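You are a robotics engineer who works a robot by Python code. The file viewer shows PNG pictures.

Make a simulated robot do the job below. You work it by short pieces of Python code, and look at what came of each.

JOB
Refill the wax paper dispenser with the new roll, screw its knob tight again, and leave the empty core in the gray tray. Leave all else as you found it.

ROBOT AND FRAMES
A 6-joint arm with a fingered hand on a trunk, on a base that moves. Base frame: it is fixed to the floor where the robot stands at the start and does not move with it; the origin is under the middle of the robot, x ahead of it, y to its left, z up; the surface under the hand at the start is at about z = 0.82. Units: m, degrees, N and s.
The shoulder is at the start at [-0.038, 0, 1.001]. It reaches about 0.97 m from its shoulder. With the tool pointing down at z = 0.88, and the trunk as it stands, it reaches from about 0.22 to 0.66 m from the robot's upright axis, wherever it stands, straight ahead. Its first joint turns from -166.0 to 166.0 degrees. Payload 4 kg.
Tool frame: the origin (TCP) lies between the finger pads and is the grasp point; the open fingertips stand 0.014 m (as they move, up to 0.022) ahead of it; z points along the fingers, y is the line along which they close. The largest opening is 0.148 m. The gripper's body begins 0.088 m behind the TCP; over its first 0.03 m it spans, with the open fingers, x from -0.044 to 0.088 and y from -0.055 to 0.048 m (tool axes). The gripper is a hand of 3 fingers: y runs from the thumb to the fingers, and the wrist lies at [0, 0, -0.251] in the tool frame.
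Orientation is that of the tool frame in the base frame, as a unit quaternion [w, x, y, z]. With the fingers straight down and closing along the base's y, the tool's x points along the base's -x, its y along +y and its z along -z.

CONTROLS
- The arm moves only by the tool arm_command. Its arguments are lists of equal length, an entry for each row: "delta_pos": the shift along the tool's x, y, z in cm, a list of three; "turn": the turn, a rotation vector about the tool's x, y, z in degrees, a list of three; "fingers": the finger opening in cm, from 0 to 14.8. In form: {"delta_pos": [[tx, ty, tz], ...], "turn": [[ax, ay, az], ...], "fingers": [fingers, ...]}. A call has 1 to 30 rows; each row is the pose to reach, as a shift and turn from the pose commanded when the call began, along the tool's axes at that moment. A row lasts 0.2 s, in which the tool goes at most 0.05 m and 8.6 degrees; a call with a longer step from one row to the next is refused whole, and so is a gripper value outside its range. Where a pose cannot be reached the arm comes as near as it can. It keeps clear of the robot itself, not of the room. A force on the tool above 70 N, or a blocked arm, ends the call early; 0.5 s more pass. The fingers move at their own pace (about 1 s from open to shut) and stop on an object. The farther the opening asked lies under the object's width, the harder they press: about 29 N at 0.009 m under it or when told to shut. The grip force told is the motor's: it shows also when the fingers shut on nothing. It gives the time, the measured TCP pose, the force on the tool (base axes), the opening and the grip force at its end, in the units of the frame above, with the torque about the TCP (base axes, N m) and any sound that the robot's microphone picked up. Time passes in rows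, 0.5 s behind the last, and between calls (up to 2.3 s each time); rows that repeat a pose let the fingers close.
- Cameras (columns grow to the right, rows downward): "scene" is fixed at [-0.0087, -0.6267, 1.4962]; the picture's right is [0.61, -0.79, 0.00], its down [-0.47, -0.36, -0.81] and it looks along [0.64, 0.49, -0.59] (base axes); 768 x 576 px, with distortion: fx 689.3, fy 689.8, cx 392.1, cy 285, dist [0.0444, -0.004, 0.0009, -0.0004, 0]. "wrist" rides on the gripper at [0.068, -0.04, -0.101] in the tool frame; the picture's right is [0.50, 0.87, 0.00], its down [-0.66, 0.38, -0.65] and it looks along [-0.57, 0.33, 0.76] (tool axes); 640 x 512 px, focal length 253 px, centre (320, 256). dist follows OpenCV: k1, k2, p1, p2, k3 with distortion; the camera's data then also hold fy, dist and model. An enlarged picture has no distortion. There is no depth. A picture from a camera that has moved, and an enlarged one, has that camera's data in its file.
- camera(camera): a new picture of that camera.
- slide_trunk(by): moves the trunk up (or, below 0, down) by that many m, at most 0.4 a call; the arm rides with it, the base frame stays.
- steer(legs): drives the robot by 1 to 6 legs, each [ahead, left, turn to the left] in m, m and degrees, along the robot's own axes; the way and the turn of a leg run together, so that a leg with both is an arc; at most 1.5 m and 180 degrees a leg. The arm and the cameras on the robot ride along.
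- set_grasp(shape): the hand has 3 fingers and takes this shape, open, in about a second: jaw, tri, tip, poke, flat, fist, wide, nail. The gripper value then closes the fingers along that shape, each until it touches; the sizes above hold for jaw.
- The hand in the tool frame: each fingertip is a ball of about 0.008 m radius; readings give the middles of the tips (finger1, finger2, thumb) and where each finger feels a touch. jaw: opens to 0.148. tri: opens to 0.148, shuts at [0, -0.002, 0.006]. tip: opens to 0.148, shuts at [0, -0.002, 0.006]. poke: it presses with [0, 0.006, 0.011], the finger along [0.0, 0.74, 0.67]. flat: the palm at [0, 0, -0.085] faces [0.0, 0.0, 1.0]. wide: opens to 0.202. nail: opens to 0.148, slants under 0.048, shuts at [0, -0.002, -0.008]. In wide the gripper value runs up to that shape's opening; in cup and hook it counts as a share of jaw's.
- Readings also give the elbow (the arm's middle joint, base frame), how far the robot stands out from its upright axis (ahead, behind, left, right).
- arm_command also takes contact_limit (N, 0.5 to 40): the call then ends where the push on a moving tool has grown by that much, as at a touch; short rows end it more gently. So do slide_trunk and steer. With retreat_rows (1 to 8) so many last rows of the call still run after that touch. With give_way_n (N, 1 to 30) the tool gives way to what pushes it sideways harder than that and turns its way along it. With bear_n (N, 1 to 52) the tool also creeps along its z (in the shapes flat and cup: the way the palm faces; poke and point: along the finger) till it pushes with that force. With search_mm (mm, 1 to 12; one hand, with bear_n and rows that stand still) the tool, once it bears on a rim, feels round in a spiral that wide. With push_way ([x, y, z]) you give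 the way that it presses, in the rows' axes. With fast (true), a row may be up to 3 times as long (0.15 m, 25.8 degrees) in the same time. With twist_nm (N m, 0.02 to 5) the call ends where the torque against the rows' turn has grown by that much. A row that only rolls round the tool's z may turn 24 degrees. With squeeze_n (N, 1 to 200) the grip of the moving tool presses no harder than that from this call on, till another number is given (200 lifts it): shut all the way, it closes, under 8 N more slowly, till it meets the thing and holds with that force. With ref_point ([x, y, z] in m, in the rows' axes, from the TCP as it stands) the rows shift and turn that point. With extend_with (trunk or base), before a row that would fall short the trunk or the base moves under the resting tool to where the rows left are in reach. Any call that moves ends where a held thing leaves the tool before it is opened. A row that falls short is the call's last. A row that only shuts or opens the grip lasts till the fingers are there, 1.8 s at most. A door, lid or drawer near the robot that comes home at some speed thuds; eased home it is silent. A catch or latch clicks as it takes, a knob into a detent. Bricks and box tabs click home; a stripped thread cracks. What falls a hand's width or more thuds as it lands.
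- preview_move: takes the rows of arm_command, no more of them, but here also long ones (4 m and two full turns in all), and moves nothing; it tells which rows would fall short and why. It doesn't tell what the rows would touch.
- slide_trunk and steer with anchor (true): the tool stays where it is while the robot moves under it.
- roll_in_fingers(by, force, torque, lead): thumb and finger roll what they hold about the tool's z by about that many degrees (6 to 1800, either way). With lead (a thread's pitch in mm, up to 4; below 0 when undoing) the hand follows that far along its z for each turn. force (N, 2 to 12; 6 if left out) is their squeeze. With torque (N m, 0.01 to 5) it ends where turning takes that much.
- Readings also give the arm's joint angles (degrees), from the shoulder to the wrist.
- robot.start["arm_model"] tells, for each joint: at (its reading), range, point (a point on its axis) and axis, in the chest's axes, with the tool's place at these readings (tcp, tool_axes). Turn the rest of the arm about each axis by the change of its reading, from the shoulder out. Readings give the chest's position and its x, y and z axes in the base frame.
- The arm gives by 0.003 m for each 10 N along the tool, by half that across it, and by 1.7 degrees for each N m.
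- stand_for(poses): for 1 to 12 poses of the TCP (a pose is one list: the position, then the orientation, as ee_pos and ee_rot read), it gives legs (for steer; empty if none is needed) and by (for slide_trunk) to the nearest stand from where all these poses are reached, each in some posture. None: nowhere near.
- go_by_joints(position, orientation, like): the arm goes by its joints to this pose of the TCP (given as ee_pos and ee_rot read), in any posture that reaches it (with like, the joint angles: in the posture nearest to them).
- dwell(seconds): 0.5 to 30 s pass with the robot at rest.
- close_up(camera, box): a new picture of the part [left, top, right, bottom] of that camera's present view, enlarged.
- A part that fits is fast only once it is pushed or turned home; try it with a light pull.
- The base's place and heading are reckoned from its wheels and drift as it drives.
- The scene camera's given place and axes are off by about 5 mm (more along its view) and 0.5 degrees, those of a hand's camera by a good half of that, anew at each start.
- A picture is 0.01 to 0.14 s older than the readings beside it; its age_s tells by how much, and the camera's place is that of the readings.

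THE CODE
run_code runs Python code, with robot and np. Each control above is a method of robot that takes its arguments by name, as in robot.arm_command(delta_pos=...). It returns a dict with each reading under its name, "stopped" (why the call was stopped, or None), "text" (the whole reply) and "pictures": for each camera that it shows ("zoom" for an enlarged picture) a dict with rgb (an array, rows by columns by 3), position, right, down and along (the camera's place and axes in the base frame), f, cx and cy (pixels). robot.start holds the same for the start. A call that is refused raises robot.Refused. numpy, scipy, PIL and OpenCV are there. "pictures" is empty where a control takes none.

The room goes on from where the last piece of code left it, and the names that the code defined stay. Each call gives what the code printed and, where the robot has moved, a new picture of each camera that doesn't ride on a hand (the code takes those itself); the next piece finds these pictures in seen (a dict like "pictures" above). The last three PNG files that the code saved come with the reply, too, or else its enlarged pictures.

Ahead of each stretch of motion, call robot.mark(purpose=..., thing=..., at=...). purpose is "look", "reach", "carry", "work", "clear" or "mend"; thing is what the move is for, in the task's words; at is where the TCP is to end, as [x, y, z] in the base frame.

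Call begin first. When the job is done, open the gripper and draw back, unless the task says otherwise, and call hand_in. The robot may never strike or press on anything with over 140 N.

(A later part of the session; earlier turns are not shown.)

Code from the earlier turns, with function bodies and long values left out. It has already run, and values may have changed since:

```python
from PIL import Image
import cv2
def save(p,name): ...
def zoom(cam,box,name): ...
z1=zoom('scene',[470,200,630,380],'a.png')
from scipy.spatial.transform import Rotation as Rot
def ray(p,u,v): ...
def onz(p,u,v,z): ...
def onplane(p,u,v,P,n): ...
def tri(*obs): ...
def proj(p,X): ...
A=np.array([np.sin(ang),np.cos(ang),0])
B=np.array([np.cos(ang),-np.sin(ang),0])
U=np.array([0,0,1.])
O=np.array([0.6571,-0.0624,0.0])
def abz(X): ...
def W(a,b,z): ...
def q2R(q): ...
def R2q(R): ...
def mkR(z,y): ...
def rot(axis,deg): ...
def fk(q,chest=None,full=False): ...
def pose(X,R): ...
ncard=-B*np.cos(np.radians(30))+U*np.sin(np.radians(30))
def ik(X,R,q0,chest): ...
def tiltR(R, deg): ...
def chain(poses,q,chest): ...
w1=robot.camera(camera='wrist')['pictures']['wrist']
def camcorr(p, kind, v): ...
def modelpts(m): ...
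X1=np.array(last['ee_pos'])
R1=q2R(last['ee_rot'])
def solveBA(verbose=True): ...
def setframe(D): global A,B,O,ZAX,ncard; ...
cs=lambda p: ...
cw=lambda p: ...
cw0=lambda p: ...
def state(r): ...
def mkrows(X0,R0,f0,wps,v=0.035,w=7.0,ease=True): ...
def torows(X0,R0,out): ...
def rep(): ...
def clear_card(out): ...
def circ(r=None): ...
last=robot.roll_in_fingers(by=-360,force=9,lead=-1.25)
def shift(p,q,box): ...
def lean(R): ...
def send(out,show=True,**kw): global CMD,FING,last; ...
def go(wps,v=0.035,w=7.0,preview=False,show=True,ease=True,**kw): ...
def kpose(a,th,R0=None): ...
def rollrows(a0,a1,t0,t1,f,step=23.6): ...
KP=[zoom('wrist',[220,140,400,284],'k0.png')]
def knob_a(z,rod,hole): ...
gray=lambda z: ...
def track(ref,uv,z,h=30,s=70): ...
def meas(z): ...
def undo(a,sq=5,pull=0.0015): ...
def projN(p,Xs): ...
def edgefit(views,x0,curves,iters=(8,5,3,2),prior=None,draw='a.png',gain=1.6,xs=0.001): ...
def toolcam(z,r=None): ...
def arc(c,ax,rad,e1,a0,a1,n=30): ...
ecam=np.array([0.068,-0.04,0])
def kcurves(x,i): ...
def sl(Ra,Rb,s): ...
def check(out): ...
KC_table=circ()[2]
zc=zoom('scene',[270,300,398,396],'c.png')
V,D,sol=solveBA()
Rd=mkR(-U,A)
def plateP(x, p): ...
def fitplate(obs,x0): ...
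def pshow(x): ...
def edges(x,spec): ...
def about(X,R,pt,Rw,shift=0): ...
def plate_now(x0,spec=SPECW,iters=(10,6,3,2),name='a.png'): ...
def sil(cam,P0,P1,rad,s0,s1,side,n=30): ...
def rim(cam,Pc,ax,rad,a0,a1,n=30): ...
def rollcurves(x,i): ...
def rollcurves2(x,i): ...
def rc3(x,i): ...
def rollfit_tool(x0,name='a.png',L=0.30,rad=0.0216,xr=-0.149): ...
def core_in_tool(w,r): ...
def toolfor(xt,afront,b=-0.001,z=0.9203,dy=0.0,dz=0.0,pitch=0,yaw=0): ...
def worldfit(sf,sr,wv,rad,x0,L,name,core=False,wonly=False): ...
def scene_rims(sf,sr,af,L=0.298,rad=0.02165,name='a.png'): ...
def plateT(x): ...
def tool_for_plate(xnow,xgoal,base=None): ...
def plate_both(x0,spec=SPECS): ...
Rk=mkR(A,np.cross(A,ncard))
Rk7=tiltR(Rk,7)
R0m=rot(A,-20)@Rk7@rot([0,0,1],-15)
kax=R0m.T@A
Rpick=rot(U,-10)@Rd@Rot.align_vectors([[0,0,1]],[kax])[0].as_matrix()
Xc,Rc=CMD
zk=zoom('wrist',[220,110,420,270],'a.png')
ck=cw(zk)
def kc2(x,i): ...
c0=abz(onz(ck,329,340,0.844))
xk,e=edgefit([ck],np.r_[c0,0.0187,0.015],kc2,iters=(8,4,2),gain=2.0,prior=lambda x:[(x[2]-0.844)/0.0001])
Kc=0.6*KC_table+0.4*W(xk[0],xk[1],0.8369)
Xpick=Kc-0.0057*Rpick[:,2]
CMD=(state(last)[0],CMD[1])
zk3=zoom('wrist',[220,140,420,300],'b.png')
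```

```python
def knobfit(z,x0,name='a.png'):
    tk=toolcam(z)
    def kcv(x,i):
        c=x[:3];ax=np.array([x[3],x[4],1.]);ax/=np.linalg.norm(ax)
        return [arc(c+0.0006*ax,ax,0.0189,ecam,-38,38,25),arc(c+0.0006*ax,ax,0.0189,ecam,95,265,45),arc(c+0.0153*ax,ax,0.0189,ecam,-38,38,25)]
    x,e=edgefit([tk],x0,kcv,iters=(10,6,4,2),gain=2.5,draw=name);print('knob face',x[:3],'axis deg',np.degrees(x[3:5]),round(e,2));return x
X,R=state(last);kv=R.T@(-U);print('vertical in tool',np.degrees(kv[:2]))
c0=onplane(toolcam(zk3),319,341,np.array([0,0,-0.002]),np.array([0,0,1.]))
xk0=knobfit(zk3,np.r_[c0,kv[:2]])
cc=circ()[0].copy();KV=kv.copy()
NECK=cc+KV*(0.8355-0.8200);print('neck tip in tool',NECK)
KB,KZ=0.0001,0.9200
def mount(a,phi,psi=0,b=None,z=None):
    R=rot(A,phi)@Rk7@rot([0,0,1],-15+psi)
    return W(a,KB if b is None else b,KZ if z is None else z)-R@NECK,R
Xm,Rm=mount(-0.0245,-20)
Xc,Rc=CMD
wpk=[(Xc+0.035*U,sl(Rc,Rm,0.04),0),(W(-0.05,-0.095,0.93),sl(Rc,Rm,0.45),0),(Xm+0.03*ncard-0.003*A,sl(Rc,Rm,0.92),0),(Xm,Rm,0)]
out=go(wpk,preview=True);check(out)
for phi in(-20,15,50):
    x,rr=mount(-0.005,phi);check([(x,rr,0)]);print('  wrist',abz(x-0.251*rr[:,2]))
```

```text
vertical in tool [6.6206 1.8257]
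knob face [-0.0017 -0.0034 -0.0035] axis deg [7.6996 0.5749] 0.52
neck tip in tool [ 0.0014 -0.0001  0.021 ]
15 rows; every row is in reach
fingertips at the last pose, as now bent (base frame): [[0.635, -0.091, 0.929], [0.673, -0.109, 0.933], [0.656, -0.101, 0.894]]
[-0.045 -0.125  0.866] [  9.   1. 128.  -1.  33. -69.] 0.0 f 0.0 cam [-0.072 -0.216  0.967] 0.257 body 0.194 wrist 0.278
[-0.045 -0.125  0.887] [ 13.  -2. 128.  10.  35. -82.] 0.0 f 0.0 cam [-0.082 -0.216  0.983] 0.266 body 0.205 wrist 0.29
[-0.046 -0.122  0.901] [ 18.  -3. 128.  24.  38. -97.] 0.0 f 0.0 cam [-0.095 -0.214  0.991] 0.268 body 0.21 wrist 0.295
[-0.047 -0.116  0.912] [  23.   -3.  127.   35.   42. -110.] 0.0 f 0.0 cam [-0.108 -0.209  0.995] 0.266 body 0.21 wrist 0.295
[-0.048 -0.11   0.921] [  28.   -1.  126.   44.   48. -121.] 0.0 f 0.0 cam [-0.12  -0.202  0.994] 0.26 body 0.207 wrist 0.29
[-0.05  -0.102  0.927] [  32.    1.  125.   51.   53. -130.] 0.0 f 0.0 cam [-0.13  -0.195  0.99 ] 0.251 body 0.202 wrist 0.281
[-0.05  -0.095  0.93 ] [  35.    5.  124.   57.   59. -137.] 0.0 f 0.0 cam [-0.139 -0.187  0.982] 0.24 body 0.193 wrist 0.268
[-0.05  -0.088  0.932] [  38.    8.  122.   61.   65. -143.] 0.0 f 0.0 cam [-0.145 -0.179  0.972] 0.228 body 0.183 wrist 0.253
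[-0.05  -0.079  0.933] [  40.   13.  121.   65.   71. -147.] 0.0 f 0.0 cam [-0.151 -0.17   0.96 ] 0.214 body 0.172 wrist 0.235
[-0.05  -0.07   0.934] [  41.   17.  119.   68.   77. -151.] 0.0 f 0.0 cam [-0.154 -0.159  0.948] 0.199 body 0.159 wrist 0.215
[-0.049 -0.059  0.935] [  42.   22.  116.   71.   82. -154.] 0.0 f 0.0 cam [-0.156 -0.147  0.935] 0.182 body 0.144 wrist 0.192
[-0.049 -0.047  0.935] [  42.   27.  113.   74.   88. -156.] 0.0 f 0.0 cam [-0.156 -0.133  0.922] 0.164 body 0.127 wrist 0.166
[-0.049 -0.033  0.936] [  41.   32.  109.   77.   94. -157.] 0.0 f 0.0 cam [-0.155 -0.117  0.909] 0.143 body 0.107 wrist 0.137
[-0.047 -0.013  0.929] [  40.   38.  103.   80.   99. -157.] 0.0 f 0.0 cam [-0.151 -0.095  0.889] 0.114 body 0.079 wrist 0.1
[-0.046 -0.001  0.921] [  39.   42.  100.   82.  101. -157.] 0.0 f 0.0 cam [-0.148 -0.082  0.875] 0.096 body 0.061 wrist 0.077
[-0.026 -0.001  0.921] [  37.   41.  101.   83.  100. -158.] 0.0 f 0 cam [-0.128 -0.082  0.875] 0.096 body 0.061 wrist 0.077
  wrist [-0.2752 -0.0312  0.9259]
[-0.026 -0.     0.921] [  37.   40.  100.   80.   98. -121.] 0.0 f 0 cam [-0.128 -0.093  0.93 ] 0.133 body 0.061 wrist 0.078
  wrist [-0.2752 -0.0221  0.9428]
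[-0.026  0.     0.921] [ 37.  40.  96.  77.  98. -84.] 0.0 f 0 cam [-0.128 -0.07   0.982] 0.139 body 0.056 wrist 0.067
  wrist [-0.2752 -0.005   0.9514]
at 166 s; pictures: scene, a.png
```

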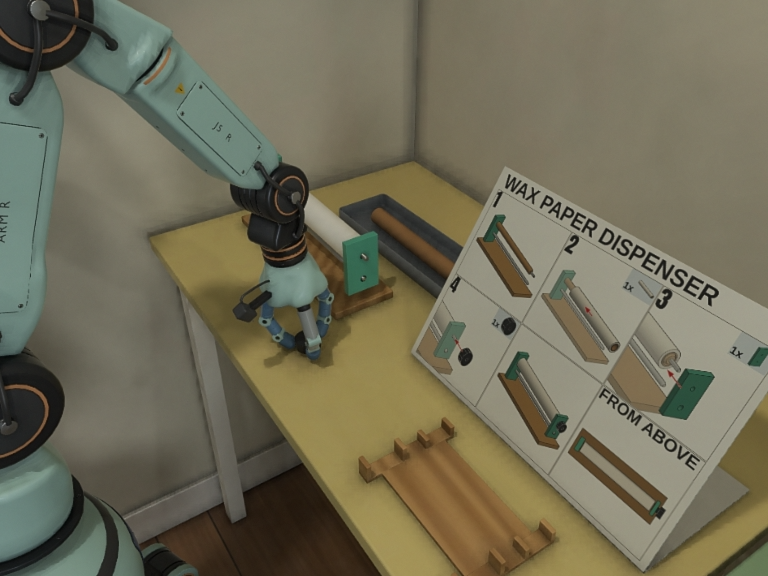

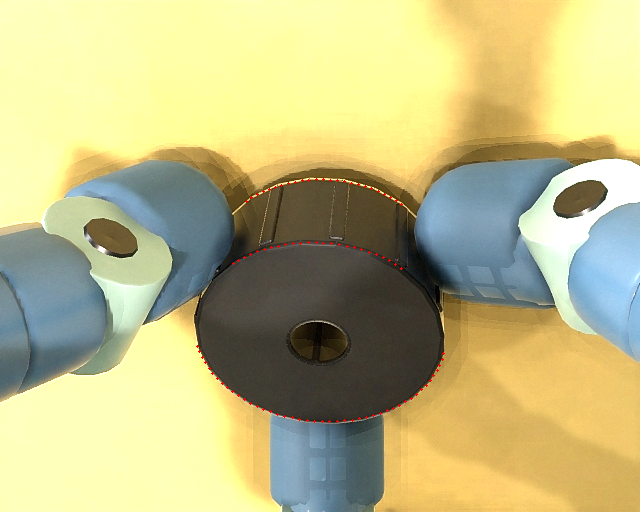

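```python
robot.mark(purpose='carry',thing='dispenser knob',at=[float(c) for c in Xm])
go(wpk)
zk4=zoom('wrist',[220,140,420,300],'a.png')
xk1=knobfit(zk4,xk0,'x.png')
zk5=zoom('wrist',[220,140,400,284],'b.png')
X,R=state(last);print('neck',abz(X+R@NECK),'axis',np.degrees(abz(O+R@KV))[1:],circ()[0])
```

```text
t 169.3 stop None abz [-0.0477  0.0019  0.9207] F(a,b,z) [ 0.8 -0.1  0.1] T [ 0.016 -0.016 -0.02 ] gap 0.0346 gf 7.1 q [39.3, 42.2, 0.0, 99.4, 81.5, 101.3, -157.3]
   tips [[0.0207, 0.0122, 0.0055], [-0.0212, 0.0122, 0.0043], [-0.0004, -0.0252, 0.006]] {'touch': [[0.0153, 0.0099, 0.0063], [-0.0164, 0.0094, 0.0044], [0.0009, -0.0189, 0.0047]], "joints allow a turn about the tool's z of": [330.0, -10.0]}
knob face [-0.0028 -0.0018  0.0024] axis deg [0.2984 4.827 ] 0.71
neck [-0.0267  0.0031  0.92  ] axis [ 0.0465 -0.0827] [-0.0003 -0.0006  0.0053]
at 169 s; pictures: scene, a.png, x.png, b.png
```

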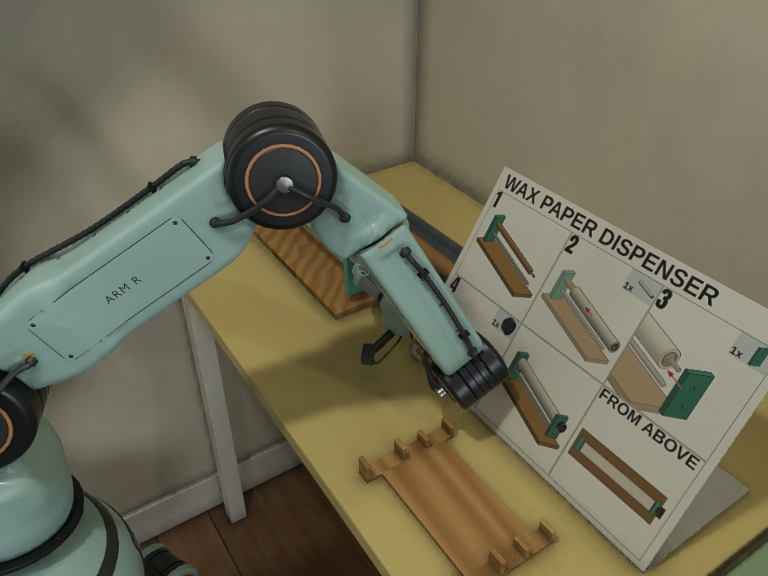

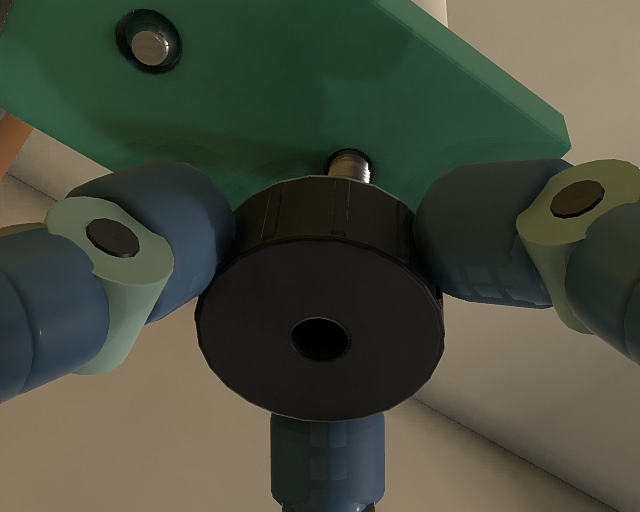

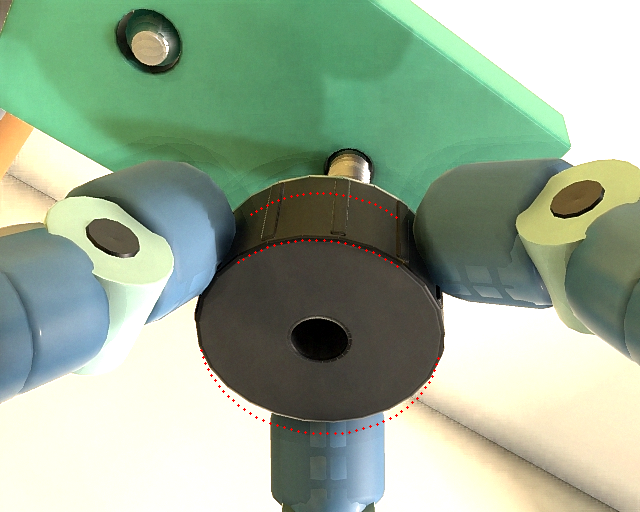

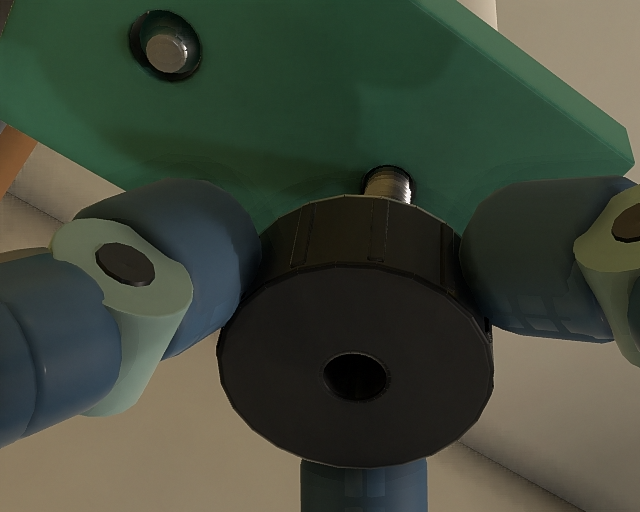

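```python
def knob_off(z,rod,hole,aface):
    c=cw(z);Xr=onplane(c,*rod,W(D['arod'],0,0),A);sh=W(D['arod'],0.0,D['zrod'])-Xr
    h=onplane(c,*hole,W(aface,0,0),A)+sh;return abz(h)[1:],abz(O+sh)[1:]
print('engaged ref',knob_off(KP[0],(131,109),(353,368),-0.0257),knob_off(KP[3],(138,96),(357,359),-0.0274))
X,R=state(last);af=abz(X+R@NECK)[0]-0.024
print('now',af,knob_off(zk5,(167,52),(357,376),af))
print('kin face',abz(X+R@(NECK-0.024*KV)),'cmd-meas',abz(O+CMD[0]-X))
```

```text
engaged ref (array([-0.0007,  0.9194]), array([0.0007, 0.0009])) (array([-0.0008,  0.9197]), array([-0.0006,  0.0017]))
now -0.05067331741687775 (array([0.    , 0.9173]), array([0.001 , 0.0013]))
kin face [-0.0507  0.003   0.9201] cmd-meas [ 0.0022 -0.003  -0.0001]
at 169 s; pictures: none, as the robot has not moved
```

```python
r=robot.camera(camera='wrist');print([k for k in r.keys()]);print(r['text'])
# nominal mount from the first picture
Rc0=np.column_stack([w1['right'],w1['down'],w1['along']]);MR=R1.T@Rc0;MP=R1.T@(w1['position']-X1);print(MP)
def tool_from_pic(p):
    Rc_=np.column_stack([p['right'],p['down'],p['along']]);u,_,vt=np.linalg.svd(Rc_@MR.T);R=u@vt
    return p['position']-R@MP,R
Xp_,Rp_=tool_from_pic(r['pictures']['wrist']);print(abz(Xp_),abz(state(last)[0]),abz(CMD[0]))
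print('neck',abz(Xp_+Rp_@NECK),np.degrees(abz(O+Rp_@KV))[1:])
for k in KP[:4]: print(abz(tool_from_pic(k)[0]))
```

```text
['stopped', 'text', 'taken', 'pictures']
taken
[ 0.0699 -0.0387 -0.1034]
[-0.0445  0.0022  0.9184] [-0.0477  0.0019  0.9207] [-0.0455 -0.001   0.9206]
neck [-0.0235  0.0034  0.9177] [ 0.2203 -0.1017]
[-0.0225 -0.0001  0.9206]
[-0.024   0.0004  0.9203]
[-0.0263  0.0004  0.9199]
[-0.0259  0.0015  0.92  ]
at 169 s; pictures: none, as the robot has not moved
```

```python
def knob_world(z,hole,aface,name='x.png',free=False):
    c=cw(z);c0=abz(onplane(c,*hole,W(aface,0,0),A))
    def cur(x,i):
        P=W(*x[:3]);ax=A+x[3]*B+x[4]*U;ax=ax/np.linalg.norm(ax);e=c['position']-P
        return [arc(P+0.0006*ax,ax,0.0189,e,-36,36,25),arc(P+0.0006*ax,ax,0.0189,e,98,262,60),arc(P+0.0153*ax,ax,0.0189,e,-36,36,25)]
    pr=(lambda x:x[3:5]/(0.05 if free else 0.002))
    zz=dict(c);zz['rgb']=cv2.convertScaleAbs(c['rgb'],alpha=2.5)
    x,e=edgefit([zz],np.r_[c0,0,0],cur,iters=(6,4,3,2),gain=1,draw=name,prior=pr);return x,e
def planeang(c,uv):
    o,d=ray(c,*uv);return np.array([d@B,d[2]])/np.hypot(d@B,d[2])
def cam_bz(c,rod,stud):
    d1,d2=planeang(c,rod),planeang(c,stud);P1=np.array([-0.0007,0.8784]);P2=np.array([-0.001,0.9203])
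    t=np.linalg.solve(np.c_[d1,-d2],P1-P2);return P1-t[0]*d1
for nm,z,rod,hole,af in [('KP0',KP[0],(131,109),(353,368),-0.0245),('KP3',KP[3],(138,96),(357,359),-0.026)]+[('KP%d'%i,KP[i],track(KP[3],(138,96),KP[i],h=26)[0],track(KP[3],(357,359),KP[i],h=42)[0],-0.026) for i in (1,2,4,5)]:
    x,e=knob_world(z,hole,af,free=True);c=cw(z);cb=cam_bz(c,rod,proj(c,W(*x[:3])));sh=cb-abz(c['position'])[1:]
    print(nm,'knob',x[:3],np.degrees(x[3:]).round(1),'camshift',sh,'-> knob bz',x[1:3]+sh,round(e,2))
x,e=knob_world(zk5,(357,376),-0.047,name='a.png',free=True);c=cw(zk5)
zst=zoom('wrist',[300,165,360,213],'b.png');Image.fromarray(cv2.convertScaleAbs(zst['rgb'],alpha=1.8)).save('b.png')
for st in [(387,190),(388,190),(386,190)]:
    cb=cam_bz(c,(167,52),st);sh=cb-abz(c['position'])[1:];print('now',x[:3],np.degrees(x[3:]).round(1),'camshift',sh,'-> knob bz',x[1:3]+sh,round(e,2))
```

```text
KP0 knob [-0.025  -0.0003  0.9188] [-0.2 -0.1] camshift [-0.0013  0.0011] -> knob bz [-0.0016  0.9199] 0.48
KP3 knob [-0.0271  0.0004  0.9182] [-0.2 -0.3] camshift [-0.0018  0.0019] -> knob bz [-0.0014  0.92  ] 0.49
KP1 knob [-0.0259 -0.0009  0.9188] [-0.1  0.1] camshift [-0.0004  0.0012] -> knob bz [-0.0014  0.9201] 0.45
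KP2 knob [-0.0283 -0.0008  0.9184] [-1.5 -2.4] camshift [-0.0005  0.0017] -> knob bz [-0.0013  0.9201] 0.54
KP4 knob [-0.0271  0.0006  0.9184] [-0.1 -0.3] camshift [-0.0022  0.0015] -> knob bz [-0.0015  0.92  ] 0.5
KP5 knob [-0.028   0.0005  0.9188] [-1.4 -2.3] camshift [-0.0017  0.0014] -> knob bz [-0.0011  0.9202] 0.62
now [-0.0485  0.0015  0.9175] [ 0.6 -2.6] camshift [-0.0018  0.0015] -> knob bz [-0.0003  0.919 ] 0.6
now [-0.0485  0.0015  0.9175] [ 0.6 -2.6] camshift [-0.0015  0.0015] -> knob bz [0.0001 0.919 ] 0.6
now [-0.0485  0.0015  0.9175] [ 0.6 -2.6] camshift [-0.0022  0.0015] -> knob bz [-0.0006  0.919 ] 0.6
at 169 s; pictures: x.png, a.png, b.png
```

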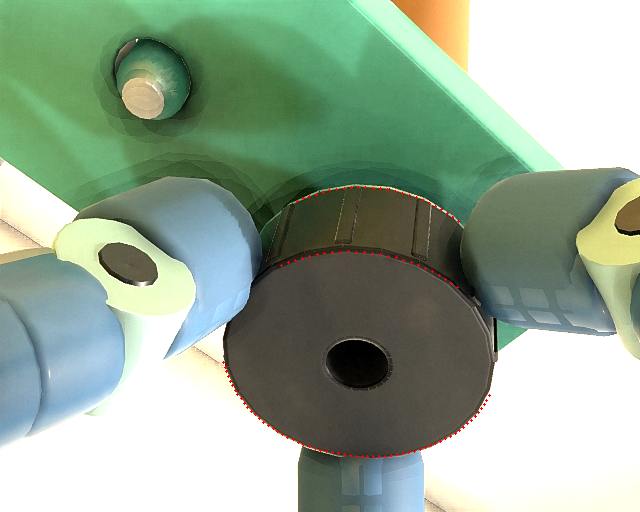

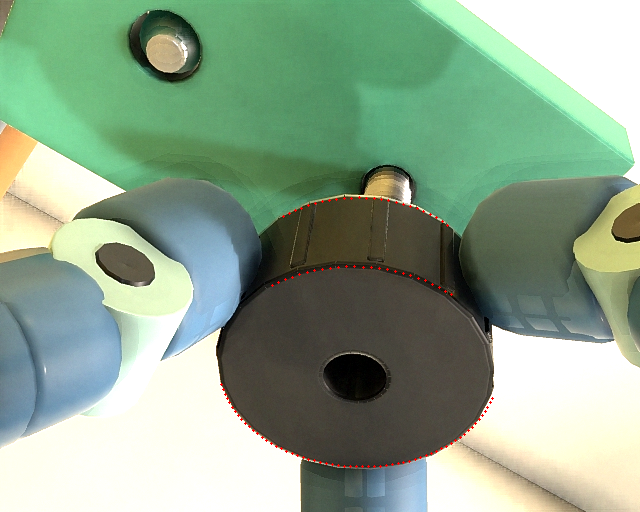

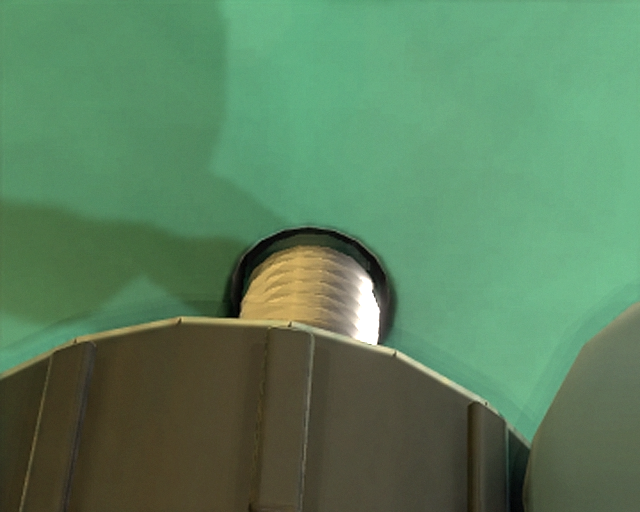

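```python
def knob_world(z,hole,aface,name='x.png',free=False):
    c=cw(z);c0=abz(onplane(c,*hole,W(aface,0,0),A))
    def cur(x,i):
        P=W(*x[:3]);ax=A+x[3]*B+x[4]*U;ax=ax/np.linalg.norm(ax);e=c['position']-P
        return [arc(P+0.0006*ax,ax,0.0189,e,98,160,30),arc(P+0.0006*ax,ax,0.0189,e,200,262,30),arc(P+0.0153*ax,ax,0.0189,e,-36,36,30),arc(P+0.0006*ax,ax,0.0189,e,-36,36,20)]
    pr=(lambda x:x[3:5]/(0.05 if free else 0.001))
    zz=dict(c);zz['rgb']=cv2.convertScaleAbs(c['rgb'],alpha=1.3)
    x,e=edgefit([zz],np.r_[c0,0,0],cur,iters=(6,4,3,2),gain=1.5,draw=name,prior=pr);return x,e
for free in(False,True):
    for i in (0,3,4):
        z=KP[i];rod=track(KP[3],(138,96),z,h=26)[0];hole=track(KP[3],(357,359),z,h=42)[0]
        x,e=knob_world(z,hole,-0.026,free=free);c=cw(z);sh=cam_bz(c,rod,proj(c,W(*x[:3])))-abz(c['position'])[1:]
        print(i,x[0].round(4),np.degrees(x[3:]).round(1),x[1:3]+sh,round(e,2))
    x,e=knob_world(zk5,(357,376),-0.048,name='a.png',free=free);c=cw(zk5)
    o,d=ray(cw(zst),310,312);st=proj(c,o+0.15*d);sh=cam_bz(c,(167,52),st)-abz(c['position'])[1:]
    print('now',x[0].round(4),np.degrees(x[3:]).round(1),x[1:3]+sh,'neck',x[1:3]+sh+0.024*x[3:5],round(e,2),st)
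import os;os.remove('x.png')
```

```text
0 -0.0249 [-0. -0.] [-0.0013  0.9201] 0.45
3 -0.027 [-0. -0.] [-0.0014  0.9201] 0.48
4 -0.0269 [-0. -0.] [-0.0014  0.92  ] 0.46
now -0.048 [0.9 0. ] [0.0004 0.9186] neck [0.0008 0.9186] 0.46 [387.9386 192.829 ]
0 -0.025 [-0.1 -0.2] [-0.0014  0.9201] 0.43
3 -0.0272 [-0.2 -0.6] [-0.0015  0.92  ] 0.49
4 -0.027 [-0.1 -0.2] [-0.0015  0.92  ] 0.47
now -0.0479 [ 1.4 -0. ] [0.0005 0.9187] neck [0.0011 0.9187] 0.42 [387.9386 192.829 ]
at 169 s; pictures: a.png
```

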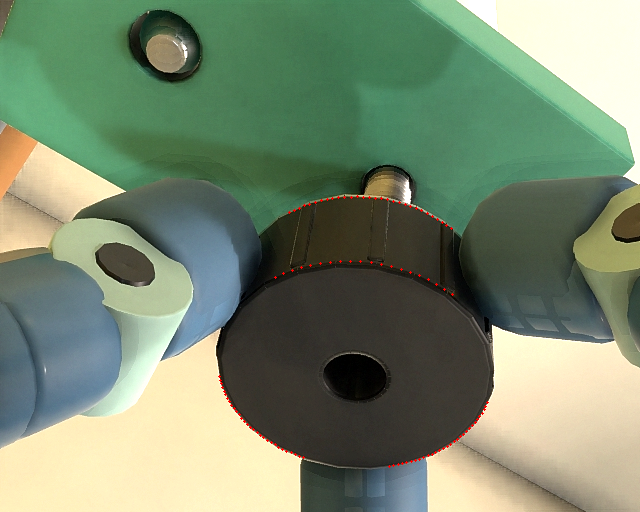

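```python
Xc,Rc=CMD
o=-0.0024*B+0.0014*U
robot.mark(purpose='work',thing='dispenser knob',at=[float(c) for c in Xc+o+0.019*A])
send([(Xc+o+0.003*A,Rc,0)]+[(Xc+o+d*A,Rc,0) for d in (0.005,0.0065,0.008,0.0095,0.011,0.013,0.015,0.017,0.0185,0.020,0.0215)],contact_limit=2.5)
zk6=zoom('wrist',[220,140,400,284],'a.png')
def kmeas(z,ref=None,refrod=(167,52),refhole=(357,376),name='b.png'):
    ref=ref or zk5
    g=gray(z);rod,m1=track(ref,refrod,z,h=17,s=90);hole,m2=track(ref,refhole,z,h=40,s=40)
    c=cw(z);af=abz(onplane(c,*hole,W(0,-0.001,0),B))[0]
    x,e=knob_world(z,hole,af,name=name,free=True)
    Xr=onplane(c,*rod,W(D['arod'],0,0),A);sh=(np.array([-0.0007,0.8784])-abz(Xr)[1:])
    print('rod',np.round(rod,1),round(m1,2),'hole',np.round(hole,1),round(m2,2),'face a',x[0].round(4),'tilt',np.degrees(x[3:]).round(1),'bz',x[1:3]+sh,round(e,2));return x
x=kmeas(zk6)
print('moved',abz(O+state(last)[0]-Xc))
```

```text
t 172.3 stop stopped in row 12: the force on the tool changed by as much as was asked; the commanded pose now lies on the row's line, as far along as the tool got abz [-0.0252 -0.0017  0.9212] F(a,b,z) [2.6 2.1 0.7] T [-0.028  0.01   0.01 ] gap 0.0356 gf 7.2 q [37.4, 40.9, 0.0, 101.8, 83.0, 99.9, -158.2]
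   tips [[0.0195, 0.0114, 0.0051], [-0.0212, 0.0122, 0.0043], [-0.0004, -0.0252, 0.006]] {'touch': [[0.0152, 0.009, 0.0062], [-0.0166, 0.0089, 0.0048], [0.0009, -0.0195, 0.0047]], "joints allow a turn about the tool's z of": [330.0, -10.0], 'stopped in row 12': "the force on the tool changed by as much as was asked; the commanded pose now lies on the row's line, as far along as the tool got"}
rod [115.5 124.3] 0.53 hole [353.8 377.9] 0.97 face a -0.0294 tilt [-0.3 -0.7] bz [-0.0011  0.9199] 0.44
moved [ 0.0203 -0.0007  0.0006]
at 172 s; pictures: scene, a.png, b.png
```

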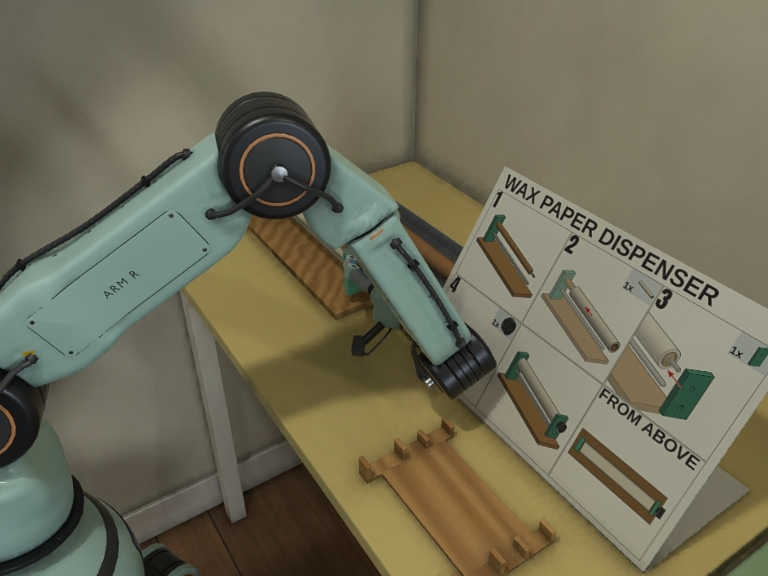

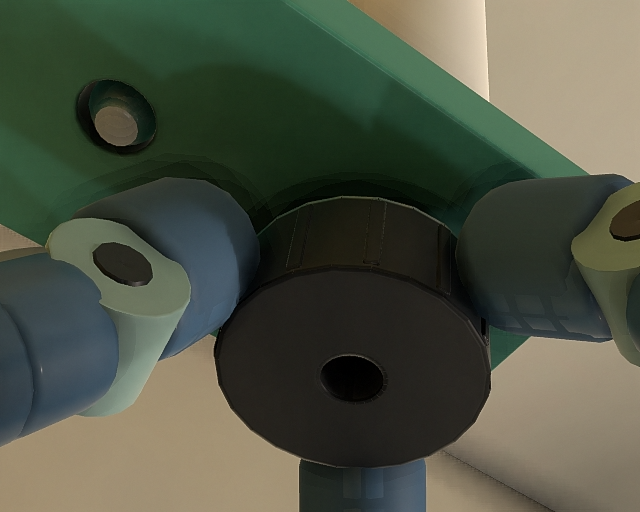

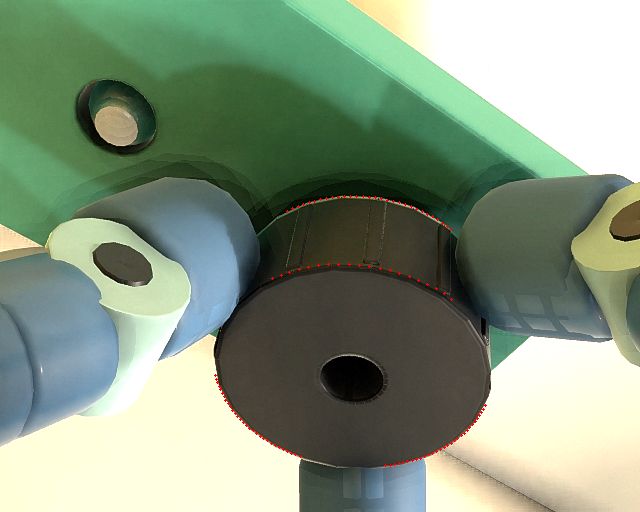

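```python
CMD=(Xc+o+0.0195*A,Rc)
print(abz(CMD[0]+CMD[1]@NECK))
KB,KZ=-0.0015,0.9214
an=abz(CMD[0]+CMD[1]@NECK)[0]
robot.mark(purpose='work',thing='dispenser knob',at=[float(c) for c in mount(an+0.003,48,30)[0]])
out=[(*mount(an+0.002,-20),0)]+[(*mount(an+0.0025+0.0005*s,-20+68*s,30*s),0) for s in np.linspace(0,1,13)[1:]]
send(out,twist_nm=0.25)
print(last['text'])
zk7=zoom('wrist',[220,140,420,320],'a.png')
x,e=knob_world(zk7,(318,305),-0.029,name='b.png',free=True);print(x[:3],np.degrees(x[3:]),e)
```

```text
[-0.005  -0.0023  0.9214]
t 175.5 stop None abz [-0.0251 -0.0011  0.922 ] F(a,b,z) [-3.9  1.1 -0.2] T [-0.034  0.054  0.05 ] gap 0.0362 gf 7.0 q [36.7, 39.9, 0.0, 97.0, 76.7, 98.0, -55.6]
   tips [[0.0195, 0.012, 0.0055], [-0.0212, 0.0122, 0.0043], [-0.0002, -0.0241, 0.005]] {'touch': [[0.0157, 0.0102, 0.006], [-0.0169, 0.009, 0.0058], [0.0012, -0.0194, 0.0052]], "joints allow a turn about the tool's z of": [220.0, -110.0]}
t: 175.5
ee_pos: [0.6572, -0.0839, 0.922]
ee_rot: [-0.393, 0.628, 0.41, 0.532]
ft_force: [-0.2, -4.1, -0.2]
wrist_torque: [0.04, -0.05, 0.05]
finger_gap: 0.0362
grasp_force: 7.0
shape: tip
fingertips: [[0.0195, 0.012, 0.0055], [-0.0212, 0.0122, 0.0043], [-0.0002, -0.0241, 0.005]]
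touch: [[0.0157, 0.0102, 0.006], [-0.0169, 0.009, 0.0058], [0.0012, -0.0194, 0.0052]]
joint angles: [36.7, 39.9, 0.0, 97.0, 76.7, 98.0, -55.6]
elbow: [0.4096, -0.162, 1.2144]
joints allow a turn about the tool's z of: [220.0, -110.0]
trunk travel left (down, up): [-0.15, 0.167]
robot x, y, heading: [0.1801, 0.0034, 0.0]
stands out: [0.509, 0.316, 0.339, 0.375]
chest position: [0.1145, -0.0001, 1.006]
chest axes: [[0.9806, 0.0025, -0.196], [-0.0025, 1.0, 0.0003], [0.196, 0.0002, 0.9806]]
[-0.0295 -0.0031  0.9207] [-0.478   1.8994] 0.512728847318282
at 175 s; pictures: scene, a.png, b.png
```

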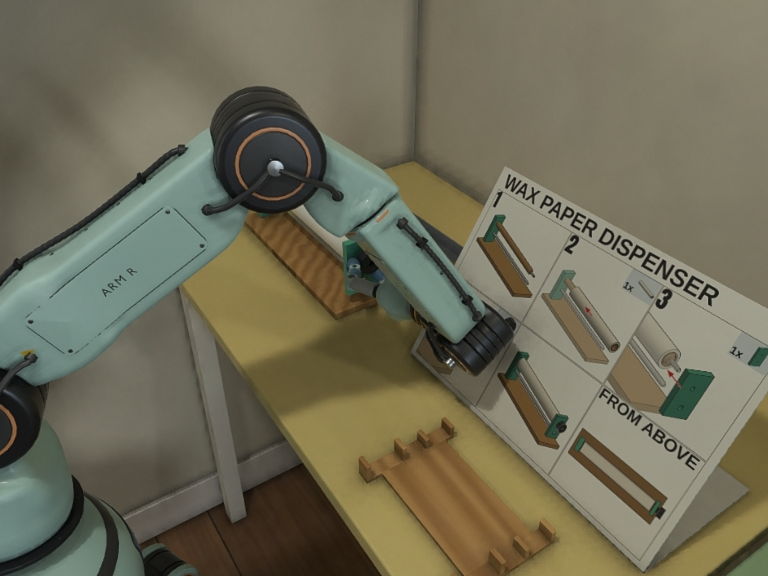

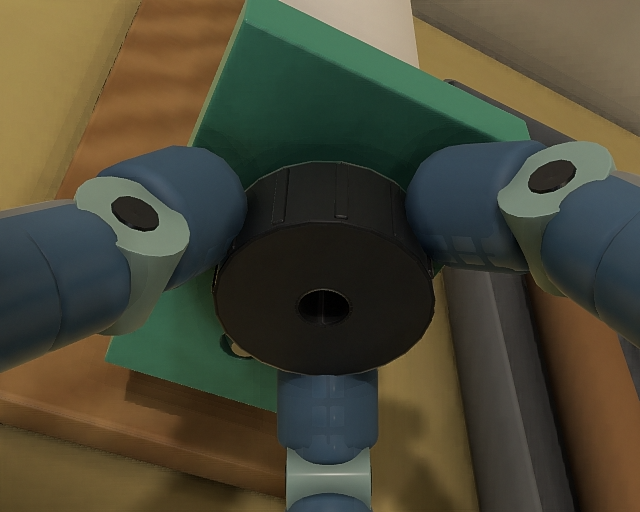

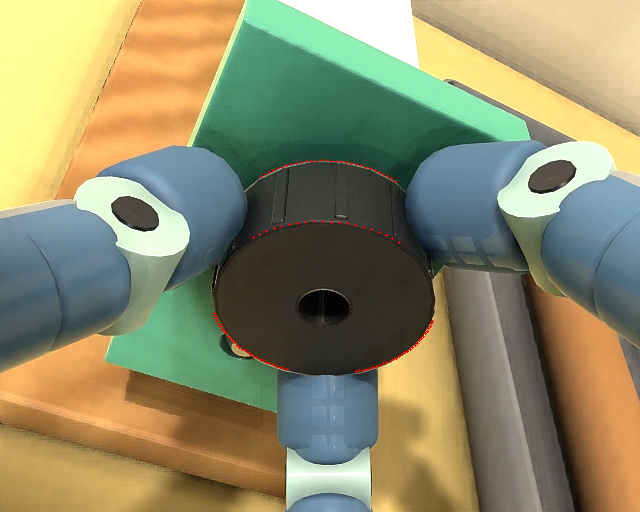

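```python
Xc,Rc=CMD
send([(Xc-0.003*A,Rc,0),(Xc-0.0052*A,Rc,0),(Xc-0.0052*A,Rc,0)])
zk8=zoom('wrist',[220,140,420,320],'a.png')
print(track(zk7,(323,306),zk8,h=35,s=30),track(zk7,(251,20),zk8,h=18,s=30),track(zk7,(118,352),zk8,h=18,s=30))
```

```text
t 176.1 stop None abz [-0.0269 -0.0002  0.9214] F(a,b,z) [4.1 1.  0.2] T [0.007 0.051 0.01 ] gap 0.0356 gf 7.0 q [36.9, 40.0, 0.0, 96.8, 76.5, 98.2, -55.6]
   tips [[0.02, 0.0122, 0.0057], [-0.0207, 0.0114, 0.0062], [0.0002, -0.0249, 0.0045]] {'touch': [[0.015, 0.01, 0.006], [-0.0176, 0.0091, 0.0049], [0.0008, -0.0189, 0.0038]], "joints allow a turn about the tool's z of": [220.0, -110.0]}
((np.float32(322.9679), np.float32(302.32153)), 0.9399675130844116) ((251, 18), 0.9616219401359558) ((np.float32(118.89545), np.float32(351.65076)), 0.7811247706413269)
at 176 s; pictures: scene, a.png
```

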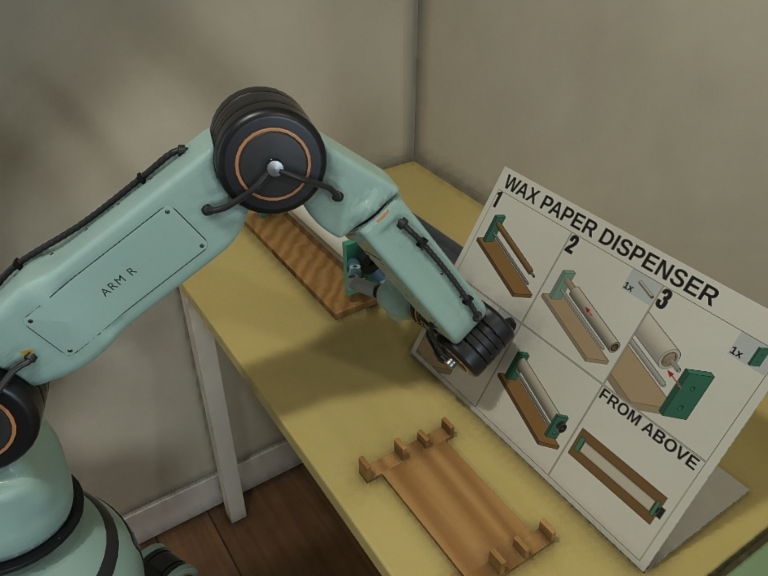

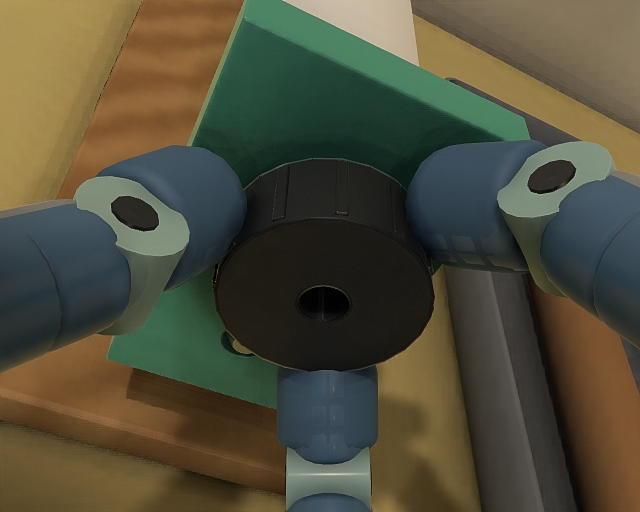

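```python
KB,KZ=-0.0011,0.9213
ak=-0.0215
Xc,Rc=CMD
def TA(): return float(np.dot(last['wrist_torque'],A))
def brief():
    X,R=state(last);print('t',last['t'],last['stopped'],abz(X),'F',np.round([np.dot(last['ft_force'],A),np.dot(last['ft_force'],B),last['ft_force'][2]],1),'T',np.round([TA(),np.dot(last['wrist_torque'],B),last['wrist_torque'][2]],2),'gap',last['finger_gap'],'gf',last['grasp_force'],'J7',last['joint angles'][6],{k:v for k,v in last.items() if k not in robot.start and k!='touch' and not k.startswith('joints') and not k.startswith('stopped')})
robot.mark(purpose='work',thing='dispenser knob',at=[float(c) for c in kpose(-0.017,122)[0]])
send([(Xc+0.002*A,Rc,4.6),(*kpose(ak,63),4.6)]+rollrows(ak,ak,63,-40,4.6)+[(*kpose(ak,-40),0)]+rollrows(ak,ak+0.00056,-40,122,0),squeeze_n=6,show=False);ak+=0.00056;brief()
TP=[zoom('wrist',[220,140,420,330],'x.png')]
def doin(a,sq=6):
    send([(*kpose(a,122),4.6)]+rollrows(a,a,122,-40,4.6)+[(*kpose(a,-40),0)]+rollrows(a,a+0.00056,-40,122,0),squeeze_n=sq,show=False);brief()
    TP.append(zoom('wrist',[220,140,420,330],'x.png'));return a+0.00056
for i in range(4):
    if last['stopped'] or TA()<-0.13: break
    ak=doin(ak)
save(TP[0],'a.png');save(TP[-1],'b.png');os.remove('x.png')
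```

```text
t 180.6 None [-0.0274  0.0001  0.9212] F [-0.3 -4.3 -0.9] T [-0.05  0.02  0.12] gap 0.0344 gf 5.7 J7 0.6 {}
t 186.3 None [-0.0278 -0.0013  0.9217] F [-1.6 -5.2  1.8] T [-0.05 -0.02  0.12] gap 0.0339 gf 6.1 J7 0.6 {}
t 191.8 None [-0.0262 -0.0006  0.9204] F [-1.6 -4.3  0.1] T [0.   0.03 0.1 ] gap 0.0321 gf 6.1 J7 0.5 {}
t 197.7 None [-0.0256 -0.0006  0.9207] F [-2.1 -4.2 -0.1] T [-0.06 -0.01  0.14] gap 0.0341 gf 5.9 J7 0.5 {}
t 203.8 None [-0.0258 -0.0011  0.9205] F [-2.4 -2.4  0. ] T [-0.03  0.02  0.15] gap 0.0335 gf 5.6 J7 0.2 {}
at 204 s; pictures: scene, a.png, b.png
```

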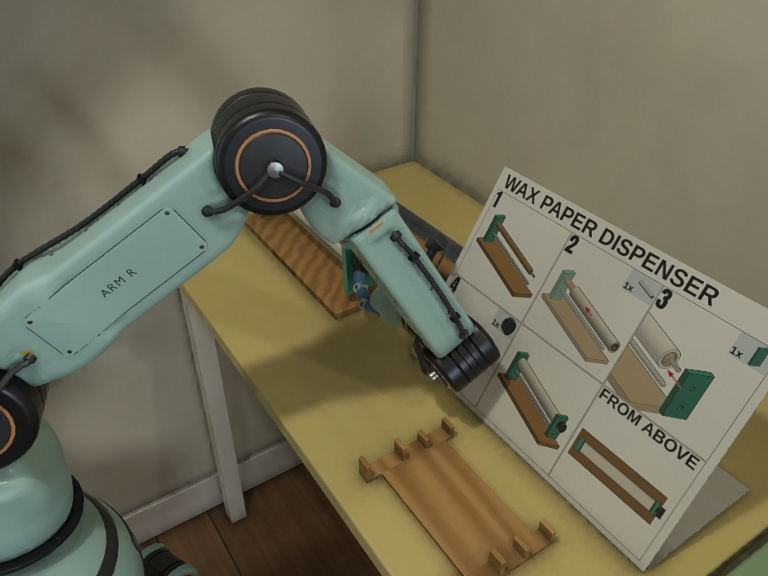

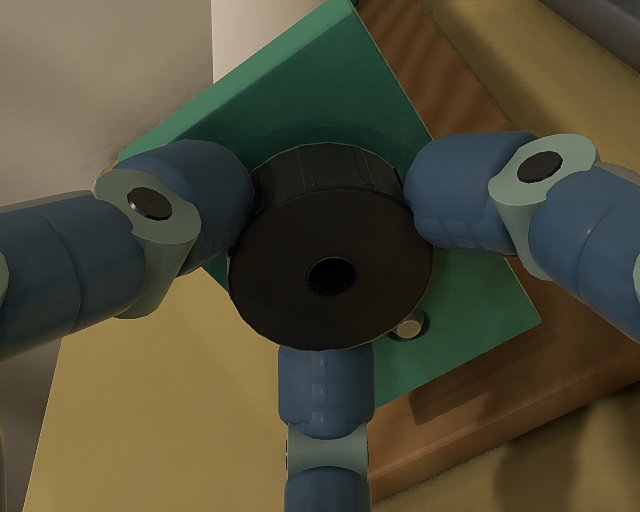

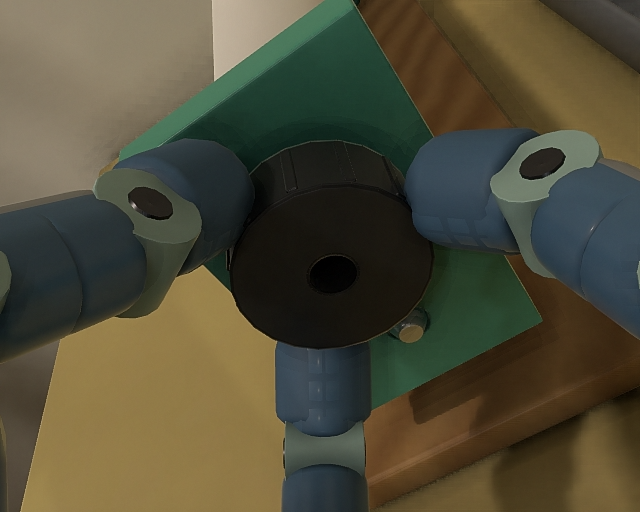

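```python
KB=-0.0022
def cur_theta():
    R=state(last)[1];M=Rk7.T@R;return float(np.degrees(np.arctan2(M[1,0],M[0,0])))
def tighten(a,th0,sq,tw,step=20):
    send([(*kpose(a,th0),4.6)]+rollrows(a,a,th0,-40,4.6)+[(*kpose(a,-40),0)],squeeze_n=sq,show=False);t0=TA()
    send(rollrows(a,a+0.00056,-40,122,0,step=step),twist_nm=tw,show=False);brief();print('   T0',round(t0,3),'theta',round(cur_theta(),1))
    TP.append(zoom('wrist',[220,140,420,330],'a.png'))
for i in range(5):
    tighten(ak,122,10,0.2)
    if last['stopped'] or TA()<-0.2: break
    ak+=0.00056
zb=zoom('scene',[470,200,630,380],'b.png');print('card',shift(z1,zb,(130,40,340,300)))
```

```text
t 209.3 None [-0.0242 -0.0014  0.9194] F [ 0.4 -2.2  0.7] T [-0.01  0.09  0.22] gap 0.0329 gf 9.7 J7 0.1 {}
   T0 0.029 theta 122.2
t 215.4 None [-0.0233 -0.0016  0.9213] F [-0.1  0.6  1.3] T [-0.    0.09  0.19] gap 0.0338 gf 9.7 J7 0.2 {}
   T0 0.0 theta 122.0
t 221.4 None [-0.0224 -0.0011  0.92  ] F [0.2 0.7 2.3] T [-0.05  0.09  0.1 ] gap 0.035 gf 9.9 J7 0.0 {}
   T0 -0.029 theta 122.1
t 227.3 stopped in row 8: the torque grew by the amount asked; the commanded pose is now the measured one [-0.0206 -0.0002  0.9202] F [0.9 1.  2.2] T [-0.23 -0.02  0.04] gap 0.0349 gf 9.4 J7 -40.5 {}
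   T0 0.051 theta 81.5
card (3, -2, 0.97)
at 227 s; pictures: scene, a.png, b.png
```

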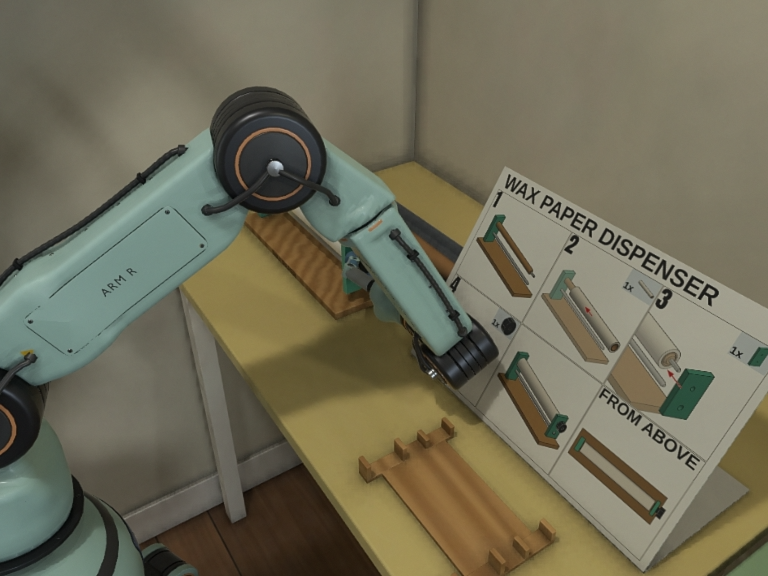

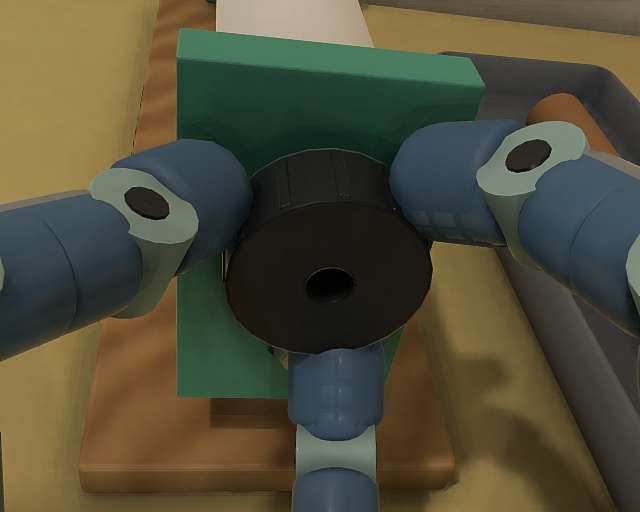

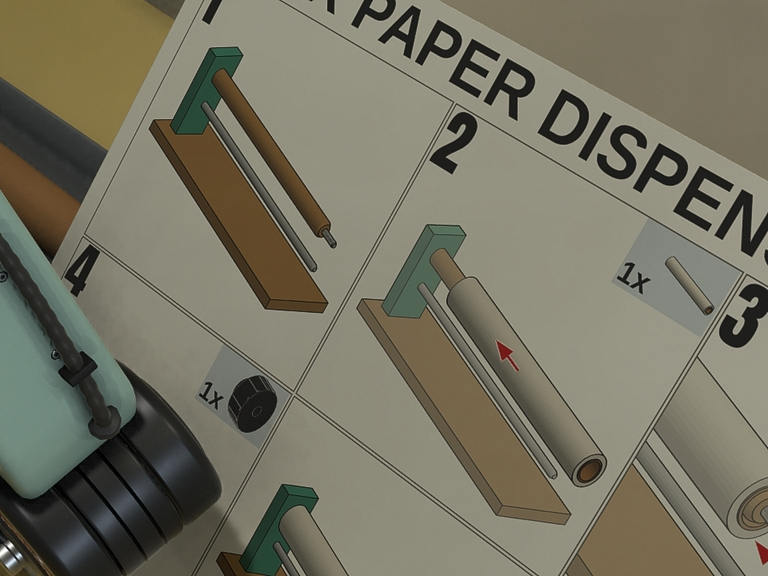

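```python
Xc,Rc=CMD
zt0=zoom('wrist',[240,150,400,290],'a.png')
send([(Xc,Rc,0),(Xc,Rc,0)],squeeze_n=24,show=False);brief()
send([(Xc,Rc@rot([0,0,1],t),0) for t in np.arange(2.5,33,2.5)],twist_nm=0.3,show=False);brief();print(cur_theta())
zt1=zoom('wrist',[240,150,400,290],'b.png')
for n in('a.png','b.png'): Image.fromarray(cv2.convertScaleAbs(np.array(Image.open(n)),alpha=1.8)).save(n)
```

```text
t 228.1 None [-0.0202 -0.0002  0.9204] F [1.1 1.3 3.3] T [-0.34 -0.04  0.08] gap 0.0353 gf 24.2 J7 -40.7 {'mean force': [1.27, 0.3, 2.86]}
t 231.1 stopped in row 7: the torque grew by the amount asked; the commanded pose is now the measured one [-0.0202 -0.0011  0.9206] F [0.3 1.3 1.3] T [-0.6  -0.08  0.16] gap 0.0356 gf 23.8 J7 -26.0 {}
95.64568471861827
at 231 s; pictures: scene, a.png, b.png
```

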